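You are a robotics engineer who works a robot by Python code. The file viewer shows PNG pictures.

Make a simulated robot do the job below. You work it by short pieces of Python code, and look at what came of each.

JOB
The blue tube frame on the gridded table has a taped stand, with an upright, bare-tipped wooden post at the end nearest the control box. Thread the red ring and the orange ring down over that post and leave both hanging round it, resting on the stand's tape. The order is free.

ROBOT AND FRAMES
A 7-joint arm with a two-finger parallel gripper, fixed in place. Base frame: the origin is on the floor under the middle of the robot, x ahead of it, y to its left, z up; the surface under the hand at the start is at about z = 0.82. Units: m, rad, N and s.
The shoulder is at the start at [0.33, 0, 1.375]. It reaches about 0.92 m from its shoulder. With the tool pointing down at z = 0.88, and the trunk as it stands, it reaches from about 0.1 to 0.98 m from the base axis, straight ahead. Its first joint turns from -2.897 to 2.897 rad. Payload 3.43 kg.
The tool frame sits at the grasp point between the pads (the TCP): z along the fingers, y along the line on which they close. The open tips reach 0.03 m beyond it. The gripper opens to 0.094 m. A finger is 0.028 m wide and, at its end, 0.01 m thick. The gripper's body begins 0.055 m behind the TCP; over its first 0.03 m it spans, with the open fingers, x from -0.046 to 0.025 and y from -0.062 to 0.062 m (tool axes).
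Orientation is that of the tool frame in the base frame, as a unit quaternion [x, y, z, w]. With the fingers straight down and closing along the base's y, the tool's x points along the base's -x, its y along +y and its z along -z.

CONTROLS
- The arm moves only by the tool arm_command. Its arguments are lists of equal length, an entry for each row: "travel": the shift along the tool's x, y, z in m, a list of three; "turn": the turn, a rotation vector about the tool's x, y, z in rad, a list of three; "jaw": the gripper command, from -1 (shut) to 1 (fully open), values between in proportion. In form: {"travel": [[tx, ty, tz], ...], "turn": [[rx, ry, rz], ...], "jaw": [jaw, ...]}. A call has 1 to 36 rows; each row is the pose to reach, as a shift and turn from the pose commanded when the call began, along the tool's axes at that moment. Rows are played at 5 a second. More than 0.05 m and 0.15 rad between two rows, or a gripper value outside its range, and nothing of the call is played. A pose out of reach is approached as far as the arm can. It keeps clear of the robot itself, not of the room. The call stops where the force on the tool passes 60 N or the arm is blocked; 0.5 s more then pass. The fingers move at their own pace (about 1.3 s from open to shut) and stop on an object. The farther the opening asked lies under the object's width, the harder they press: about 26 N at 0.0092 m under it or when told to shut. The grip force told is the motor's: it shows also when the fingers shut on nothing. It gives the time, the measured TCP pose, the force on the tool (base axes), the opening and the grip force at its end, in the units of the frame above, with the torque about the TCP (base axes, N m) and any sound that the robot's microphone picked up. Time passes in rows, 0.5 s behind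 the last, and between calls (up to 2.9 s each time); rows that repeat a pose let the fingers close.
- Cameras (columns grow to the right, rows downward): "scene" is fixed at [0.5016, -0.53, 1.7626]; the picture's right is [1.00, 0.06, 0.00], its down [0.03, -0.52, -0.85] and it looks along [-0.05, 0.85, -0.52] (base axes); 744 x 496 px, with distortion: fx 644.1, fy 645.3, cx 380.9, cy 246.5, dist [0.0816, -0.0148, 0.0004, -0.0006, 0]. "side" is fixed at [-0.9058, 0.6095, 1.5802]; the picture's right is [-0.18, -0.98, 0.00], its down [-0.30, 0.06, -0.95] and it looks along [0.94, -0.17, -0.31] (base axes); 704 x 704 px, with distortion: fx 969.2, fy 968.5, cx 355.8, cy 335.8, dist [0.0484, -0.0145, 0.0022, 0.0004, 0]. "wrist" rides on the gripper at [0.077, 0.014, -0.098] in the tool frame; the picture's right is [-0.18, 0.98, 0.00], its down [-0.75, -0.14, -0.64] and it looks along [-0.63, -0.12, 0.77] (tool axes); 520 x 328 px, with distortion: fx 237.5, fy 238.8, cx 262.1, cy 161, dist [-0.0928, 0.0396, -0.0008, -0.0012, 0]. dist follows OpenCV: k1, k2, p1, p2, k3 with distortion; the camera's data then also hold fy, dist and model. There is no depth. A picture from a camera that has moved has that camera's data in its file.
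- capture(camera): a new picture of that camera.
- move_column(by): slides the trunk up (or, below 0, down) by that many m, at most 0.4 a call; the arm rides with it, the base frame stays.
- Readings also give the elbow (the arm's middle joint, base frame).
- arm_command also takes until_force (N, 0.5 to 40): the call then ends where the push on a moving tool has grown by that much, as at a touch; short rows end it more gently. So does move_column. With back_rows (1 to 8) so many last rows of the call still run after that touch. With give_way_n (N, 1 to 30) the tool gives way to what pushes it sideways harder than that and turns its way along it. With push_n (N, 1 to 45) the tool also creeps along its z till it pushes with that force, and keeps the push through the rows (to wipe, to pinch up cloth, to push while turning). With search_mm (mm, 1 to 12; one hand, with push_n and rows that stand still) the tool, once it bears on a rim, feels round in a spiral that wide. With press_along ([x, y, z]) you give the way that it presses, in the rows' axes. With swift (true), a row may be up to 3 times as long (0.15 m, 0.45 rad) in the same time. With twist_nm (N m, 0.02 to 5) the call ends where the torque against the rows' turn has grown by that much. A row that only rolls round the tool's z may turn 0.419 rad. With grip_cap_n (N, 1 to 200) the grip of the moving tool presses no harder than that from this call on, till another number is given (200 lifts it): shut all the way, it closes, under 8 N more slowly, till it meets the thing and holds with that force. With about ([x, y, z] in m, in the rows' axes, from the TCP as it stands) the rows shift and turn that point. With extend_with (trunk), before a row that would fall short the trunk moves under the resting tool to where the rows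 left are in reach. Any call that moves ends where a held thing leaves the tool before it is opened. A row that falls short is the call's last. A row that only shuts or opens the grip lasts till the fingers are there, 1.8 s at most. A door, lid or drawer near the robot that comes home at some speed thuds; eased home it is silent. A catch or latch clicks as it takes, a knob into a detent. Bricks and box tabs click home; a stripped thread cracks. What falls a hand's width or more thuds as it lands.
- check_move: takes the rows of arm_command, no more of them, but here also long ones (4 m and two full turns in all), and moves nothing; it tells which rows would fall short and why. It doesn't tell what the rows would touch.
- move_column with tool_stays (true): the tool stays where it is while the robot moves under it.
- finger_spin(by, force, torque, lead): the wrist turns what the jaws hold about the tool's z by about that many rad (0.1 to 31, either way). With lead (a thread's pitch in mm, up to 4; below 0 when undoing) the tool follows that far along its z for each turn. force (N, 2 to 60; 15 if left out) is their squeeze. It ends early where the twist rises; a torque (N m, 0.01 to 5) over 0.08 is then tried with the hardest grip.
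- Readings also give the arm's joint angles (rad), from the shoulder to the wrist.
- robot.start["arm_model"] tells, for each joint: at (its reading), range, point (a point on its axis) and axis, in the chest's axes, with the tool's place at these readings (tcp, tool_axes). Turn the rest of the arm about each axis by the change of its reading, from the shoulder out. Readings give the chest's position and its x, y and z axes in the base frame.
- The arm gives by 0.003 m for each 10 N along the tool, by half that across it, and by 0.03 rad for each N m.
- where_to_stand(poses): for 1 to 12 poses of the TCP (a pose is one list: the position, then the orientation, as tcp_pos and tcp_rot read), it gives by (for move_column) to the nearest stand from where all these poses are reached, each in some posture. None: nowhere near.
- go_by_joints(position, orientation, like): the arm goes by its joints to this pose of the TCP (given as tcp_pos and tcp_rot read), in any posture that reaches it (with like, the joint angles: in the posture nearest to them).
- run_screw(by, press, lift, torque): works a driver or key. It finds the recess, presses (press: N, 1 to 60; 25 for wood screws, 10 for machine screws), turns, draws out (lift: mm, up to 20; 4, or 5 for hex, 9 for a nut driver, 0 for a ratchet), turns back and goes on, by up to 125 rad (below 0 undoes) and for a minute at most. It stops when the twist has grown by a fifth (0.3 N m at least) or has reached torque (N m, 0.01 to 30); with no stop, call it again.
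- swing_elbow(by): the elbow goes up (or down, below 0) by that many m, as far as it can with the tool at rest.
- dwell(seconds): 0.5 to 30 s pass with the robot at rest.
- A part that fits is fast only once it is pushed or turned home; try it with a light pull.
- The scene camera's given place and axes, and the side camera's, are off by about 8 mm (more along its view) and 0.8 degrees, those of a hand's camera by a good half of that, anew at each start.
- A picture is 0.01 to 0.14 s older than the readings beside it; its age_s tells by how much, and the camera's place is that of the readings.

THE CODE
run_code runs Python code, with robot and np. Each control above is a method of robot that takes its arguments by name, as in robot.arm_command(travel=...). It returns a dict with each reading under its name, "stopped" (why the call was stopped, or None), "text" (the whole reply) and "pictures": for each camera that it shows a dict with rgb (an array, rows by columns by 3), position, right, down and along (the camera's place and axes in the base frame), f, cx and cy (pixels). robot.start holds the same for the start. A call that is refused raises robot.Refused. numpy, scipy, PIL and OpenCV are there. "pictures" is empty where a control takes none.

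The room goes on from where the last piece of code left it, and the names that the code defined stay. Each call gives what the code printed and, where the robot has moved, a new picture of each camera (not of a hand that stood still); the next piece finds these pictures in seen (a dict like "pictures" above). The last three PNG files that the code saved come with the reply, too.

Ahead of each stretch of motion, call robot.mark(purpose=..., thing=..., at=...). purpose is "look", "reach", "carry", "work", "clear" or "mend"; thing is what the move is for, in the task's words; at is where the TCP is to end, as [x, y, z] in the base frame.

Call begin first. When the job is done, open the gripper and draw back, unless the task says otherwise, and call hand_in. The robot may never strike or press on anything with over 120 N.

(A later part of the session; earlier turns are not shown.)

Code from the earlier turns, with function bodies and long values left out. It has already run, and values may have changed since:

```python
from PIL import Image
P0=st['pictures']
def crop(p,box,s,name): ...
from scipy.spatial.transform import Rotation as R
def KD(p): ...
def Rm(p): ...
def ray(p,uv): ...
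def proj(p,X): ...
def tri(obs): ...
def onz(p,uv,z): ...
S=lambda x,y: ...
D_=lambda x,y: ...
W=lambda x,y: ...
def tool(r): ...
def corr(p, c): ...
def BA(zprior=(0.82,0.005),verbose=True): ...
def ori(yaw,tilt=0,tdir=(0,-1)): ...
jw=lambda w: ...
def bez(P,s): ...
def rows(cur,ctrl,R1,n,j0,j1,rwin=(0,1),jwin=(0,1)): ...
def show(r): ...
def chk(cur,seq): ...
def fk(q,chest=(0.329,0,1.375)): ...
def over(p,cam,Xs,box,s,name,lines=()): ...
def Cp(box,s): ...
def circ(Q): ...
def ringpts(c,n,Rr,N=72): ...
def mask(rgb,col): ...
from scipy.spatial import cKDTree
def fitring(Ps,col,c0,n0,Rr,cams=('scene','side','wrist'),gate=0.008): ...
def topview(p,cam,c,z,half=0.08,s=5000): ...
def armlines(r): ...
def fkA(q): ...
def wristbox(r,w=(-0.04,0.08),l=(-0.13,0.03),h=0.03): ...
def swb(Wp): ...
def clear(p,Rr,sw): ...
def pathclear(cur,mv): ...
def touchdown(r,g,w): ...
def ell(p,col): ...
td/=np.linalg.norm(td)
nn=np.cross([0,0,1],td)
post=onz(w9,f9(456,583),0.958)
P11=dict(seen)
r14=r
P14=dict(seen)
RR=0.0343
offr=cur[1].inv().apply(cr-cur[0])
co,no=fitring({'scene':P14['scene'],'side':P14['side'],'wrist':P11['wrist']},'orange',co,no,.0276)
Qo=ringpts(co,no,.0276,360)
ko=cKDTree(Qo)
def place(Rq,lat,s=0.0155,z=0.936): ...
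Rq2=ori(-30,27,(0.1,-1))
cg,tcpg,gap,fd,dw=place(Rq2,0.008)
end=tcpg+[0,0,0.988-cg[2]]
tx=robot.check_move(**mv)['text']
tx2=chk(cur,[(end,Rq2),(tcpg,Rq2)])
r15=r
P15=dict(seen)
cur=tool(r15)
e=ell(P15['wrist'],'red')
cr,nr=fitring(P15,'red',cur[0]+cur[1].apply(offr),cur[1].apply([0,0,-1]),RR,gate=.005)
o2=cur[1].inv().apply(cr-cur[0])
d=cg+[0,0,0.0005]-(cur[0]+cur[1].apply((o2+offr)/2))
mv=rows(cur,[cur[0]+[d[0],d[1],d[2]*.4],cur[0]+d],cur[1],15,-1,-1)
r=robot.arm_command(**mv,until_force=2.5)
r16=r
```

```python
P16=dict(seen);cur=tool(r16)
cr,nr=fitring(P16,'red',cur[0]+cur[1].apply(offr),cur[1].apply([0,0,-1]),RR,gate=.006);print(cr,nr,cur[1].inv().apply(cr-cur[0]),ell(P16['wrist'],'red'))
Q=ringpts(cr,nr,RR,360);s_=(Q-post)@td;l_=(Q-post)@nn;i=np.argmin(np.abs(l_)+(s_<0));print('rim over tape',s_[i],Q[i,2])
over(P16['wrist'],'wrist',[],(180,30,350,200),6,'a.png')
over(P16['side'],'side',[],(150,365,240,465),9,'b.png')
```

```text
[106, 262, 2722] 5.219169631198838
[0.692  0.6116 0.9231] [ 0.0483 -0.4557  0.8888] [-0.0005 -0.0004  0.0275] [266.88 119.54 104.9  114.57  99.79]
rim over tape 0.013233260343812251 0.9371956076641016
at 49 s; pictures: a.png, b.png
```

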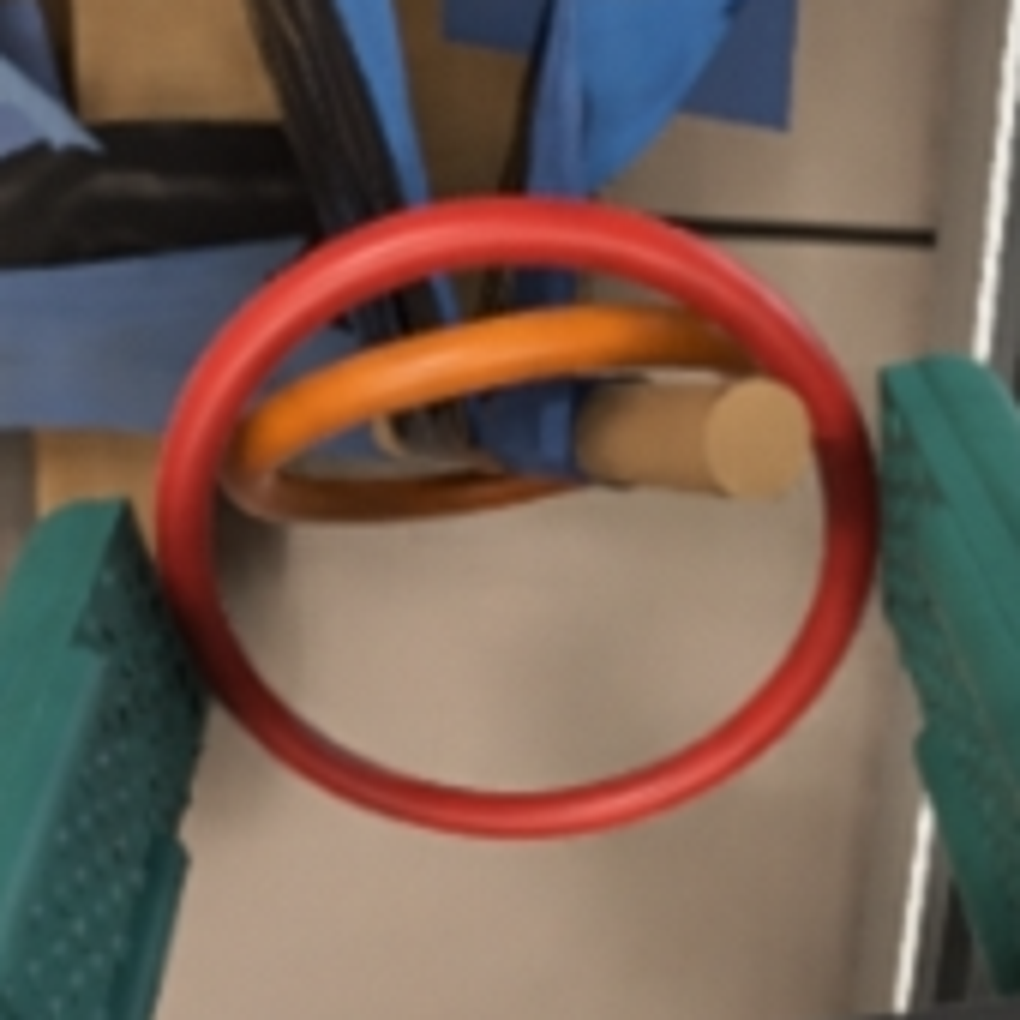

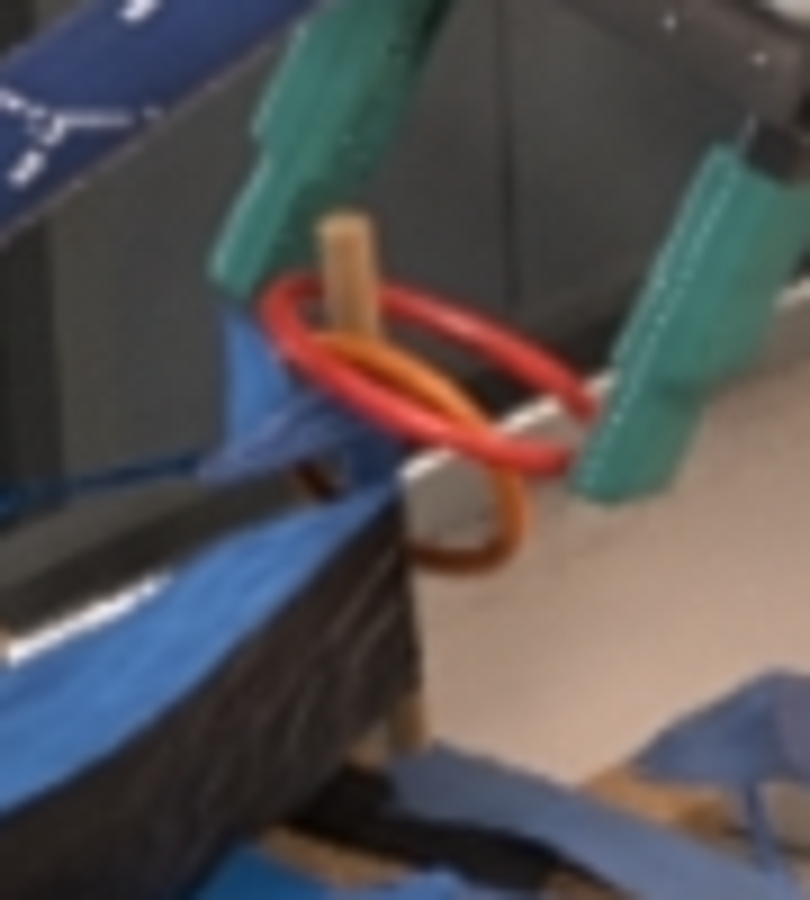

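```python
cur=tool(r16)
d=td*0.002+[0,0,-0.002];dl=cur[1].inv().apply(d)
r=robot.arm_command(travel=[dl.tolist()],turn=[[0,0,0]],jaw=[-1],until_force=2.5); show(r)
cur=tool(r)
back=cur[0]+[0.0,-0.045,0.10]
robot.mark(purpose="clear",thing="red ring",at=back.tolist())
mv=rows(cur,[cur[0]+[0,-0.005,0.06],back],cur[1],8,1,1)
mv={'travel':[[0,0,0]]*4+mv['travel'],'turn':[[0,0,0]]*4+mv['turn'],'jaw':[1]*4+mv['jaw']}
r=robot.arm_command(**mv); show(r); r17=r; print('heard' in r['text'])
```

```text
{'stopped': None, 'clock': 49.1, 'tcp_pos': [0.6917, 0.6007, 0.945], 'tcp_rot': [0.251, 0.939, 0.216, -0.086], 'force': [0.5, 0.3, -0.6], 'gripper_width': 0.0731, 'grip_force': 6.8, 'joint angles': [-1.318, 1.29, 1.752, 0.609, -1.089, -1.023, 1.002], 'elbow': [0.4568, 0.337, 1.2665], 'chest position': [0.3305, 0.0002, 1.3738]}
max step 0.0206 0.0
{'stopped': None, 'clock': 52.8, 'tcp_pos': [0.6894, 0.5565, 1.0451], 'tcp_rot': [0.251, 0.94, 0.216, -0.086], 'force': [0.0, 0.9, -0.5], 'gripper_width': 0.0939, 'grip_force': 0.1, 'joint angles': [-1.484, 1.452, 1.731, 1.086, -1.066, -1.272, 0.791], 'elbow': [0.3994, 0.3605, 1.324], 'chest position': [0.3302, -0.0003, 1.3725]}
False
at 53 s; pictures: scene, wrist, side
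```

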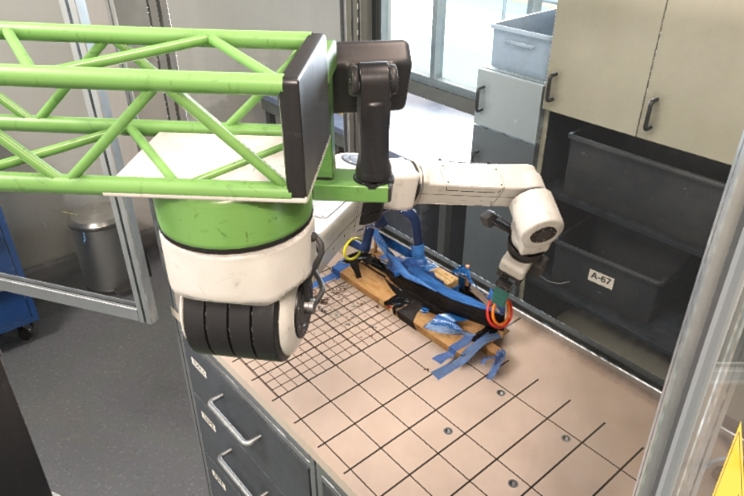

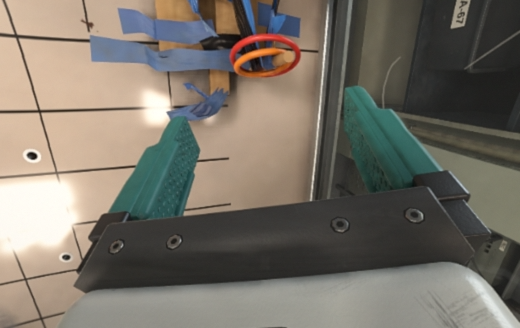

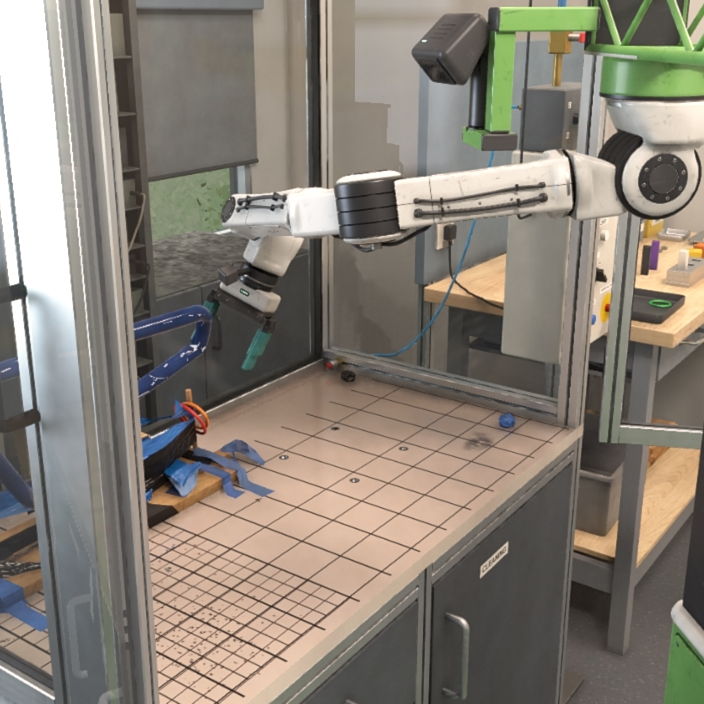

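```python
P17=dict(seen)
over(P17['wrist'],'wrist',[],(210,0,350,120),8,'a.png')
over(P17['side'],'side',[],(150,365,240,465),9,'b.png')
over(P17['scene'],'scene',[],(460,265,550,355),10,'c.png')
```

```text
at 53 s; pictures: a.png, b.png, c.png
```

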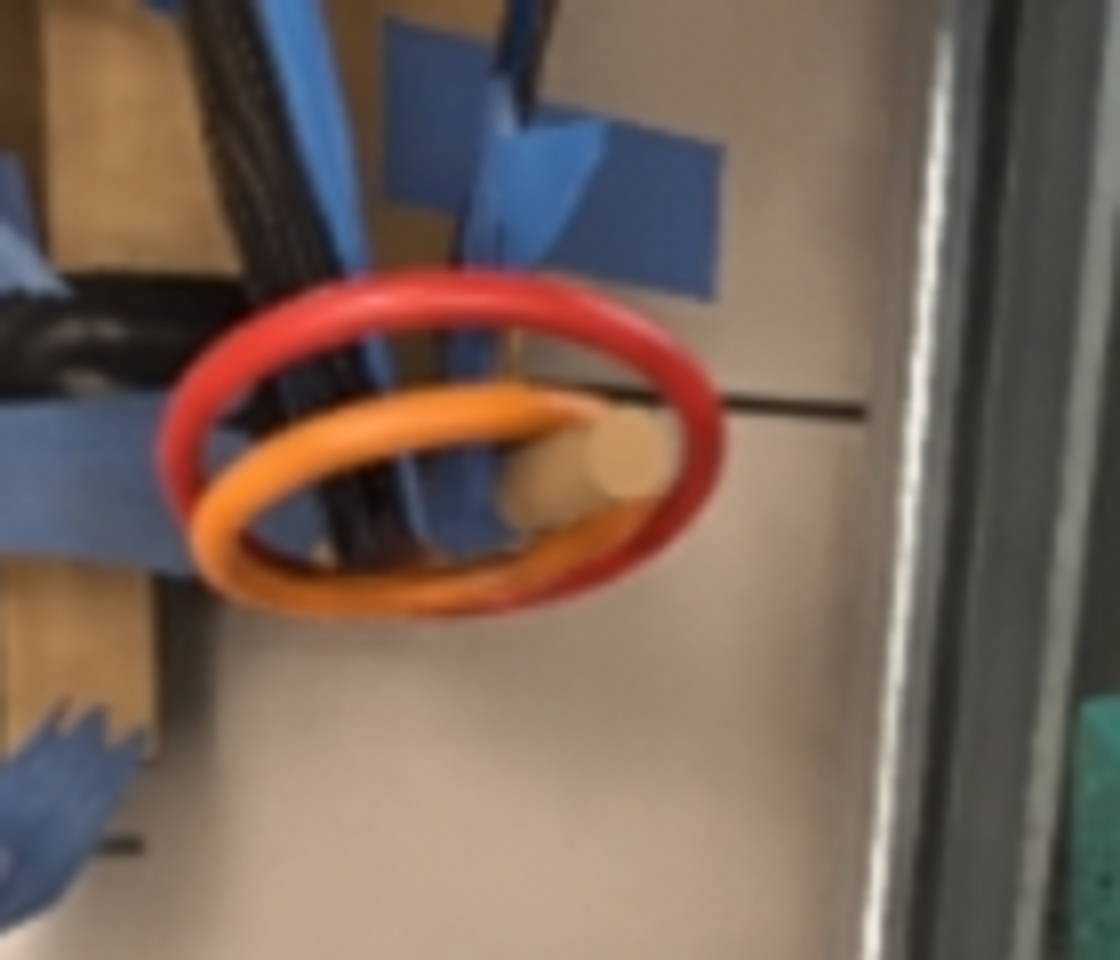

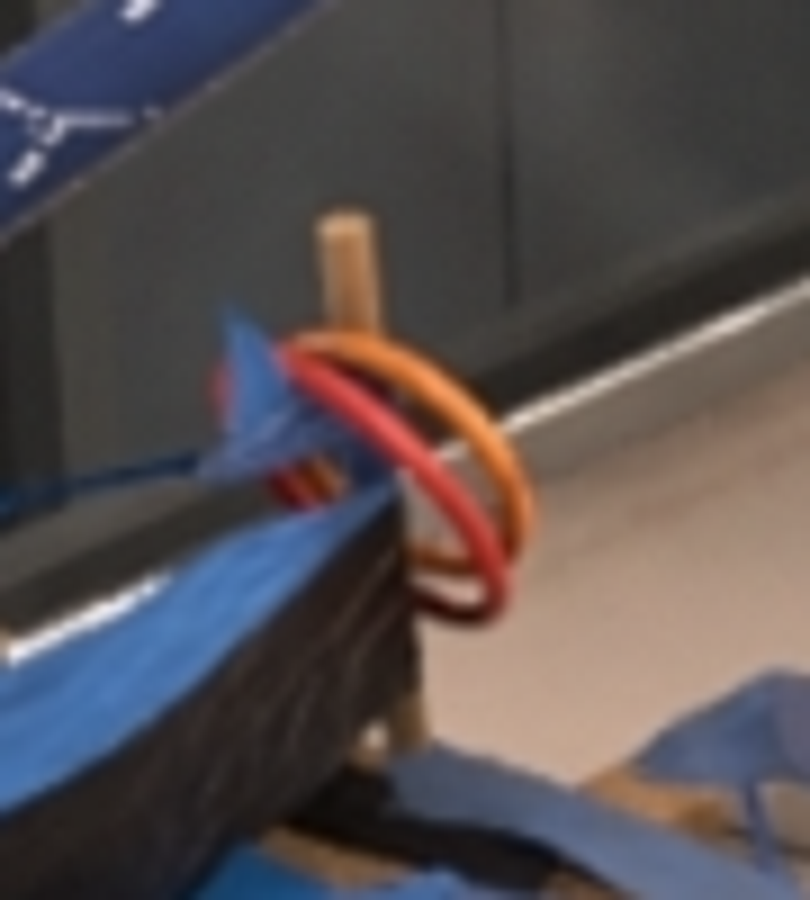

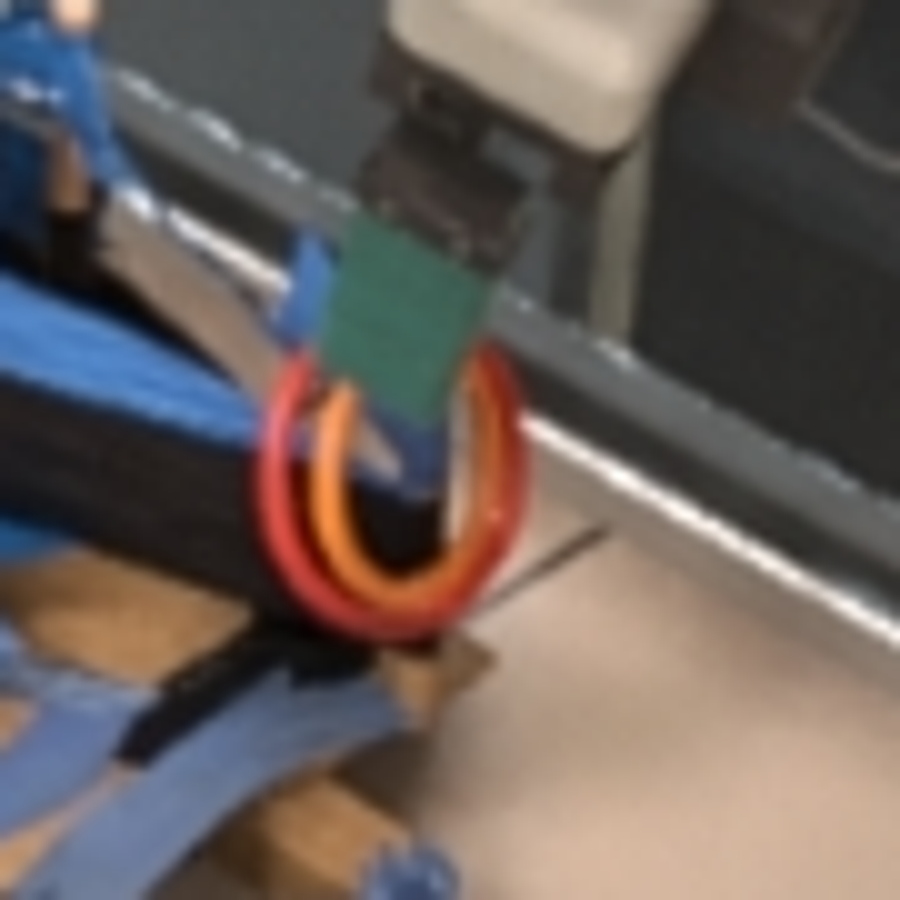

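```python
Pf={c:robot.capture(camera=c)['pictures'][c] for c in('scene','side','wrist')}
for P in(P17,Pf):
    for col,Rr,c0,n0 in(('orange',.0276,co,no),('red',RR,[.681,.630,.905],[.68,-.6,.42])):
        c,n=fitring(P,col,c0,n0,Rr,gate=.01)
        z=c[2]-((post[:2]-c[:2])@n[:2])/n[2];Q=ringpts(c,n,Rr)
        print(col,c,'post axis from ring centre %.4f'%np.linalg.norm(np.r_[post[:2],z]-c),'top z %.4f'%Q[:,2].max())
a=np.hstack([P0['scene']['rgb'][200:400,310:540],Pf['scene']['rgb'][200:400,310:540]])
Image.fromarray(a).resize((a.shape[1]*3,a.shape[0]*3),Image.BICUBIC).save('a.png')
```

```text
[142, 120, 672] 2.8109136695983774
orange [0.6838 0.62   0.9105] post axis from ring centre 0.0160 top z 0.9362
[166, 165, 673] 2.9451468511824674
red [0.6824 0.6268 0.9054] post axis from ring centre 0.0025 top z 0.9356
[141, 121, 670] 2.8114172597052502
orange [0.6837 0.62   0.9106] post axis from ring centre 0.0161 top z 0.9362
[169, 165, 675] 2.9436529534815143
red [0.6824 0.6268 0.9054] post axis from ring centre 0.0025 top z 0.9356
at 53 s; pictures: a.png
```

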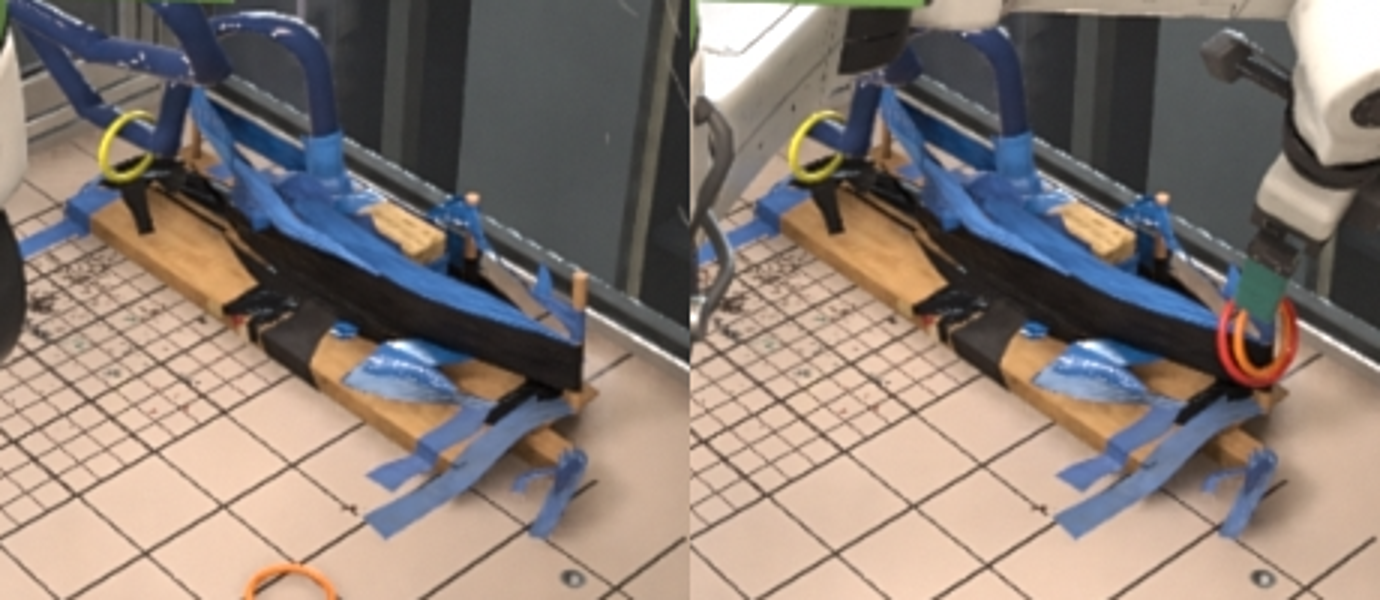

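Request:
hand_in()

```text
Handed in.
```

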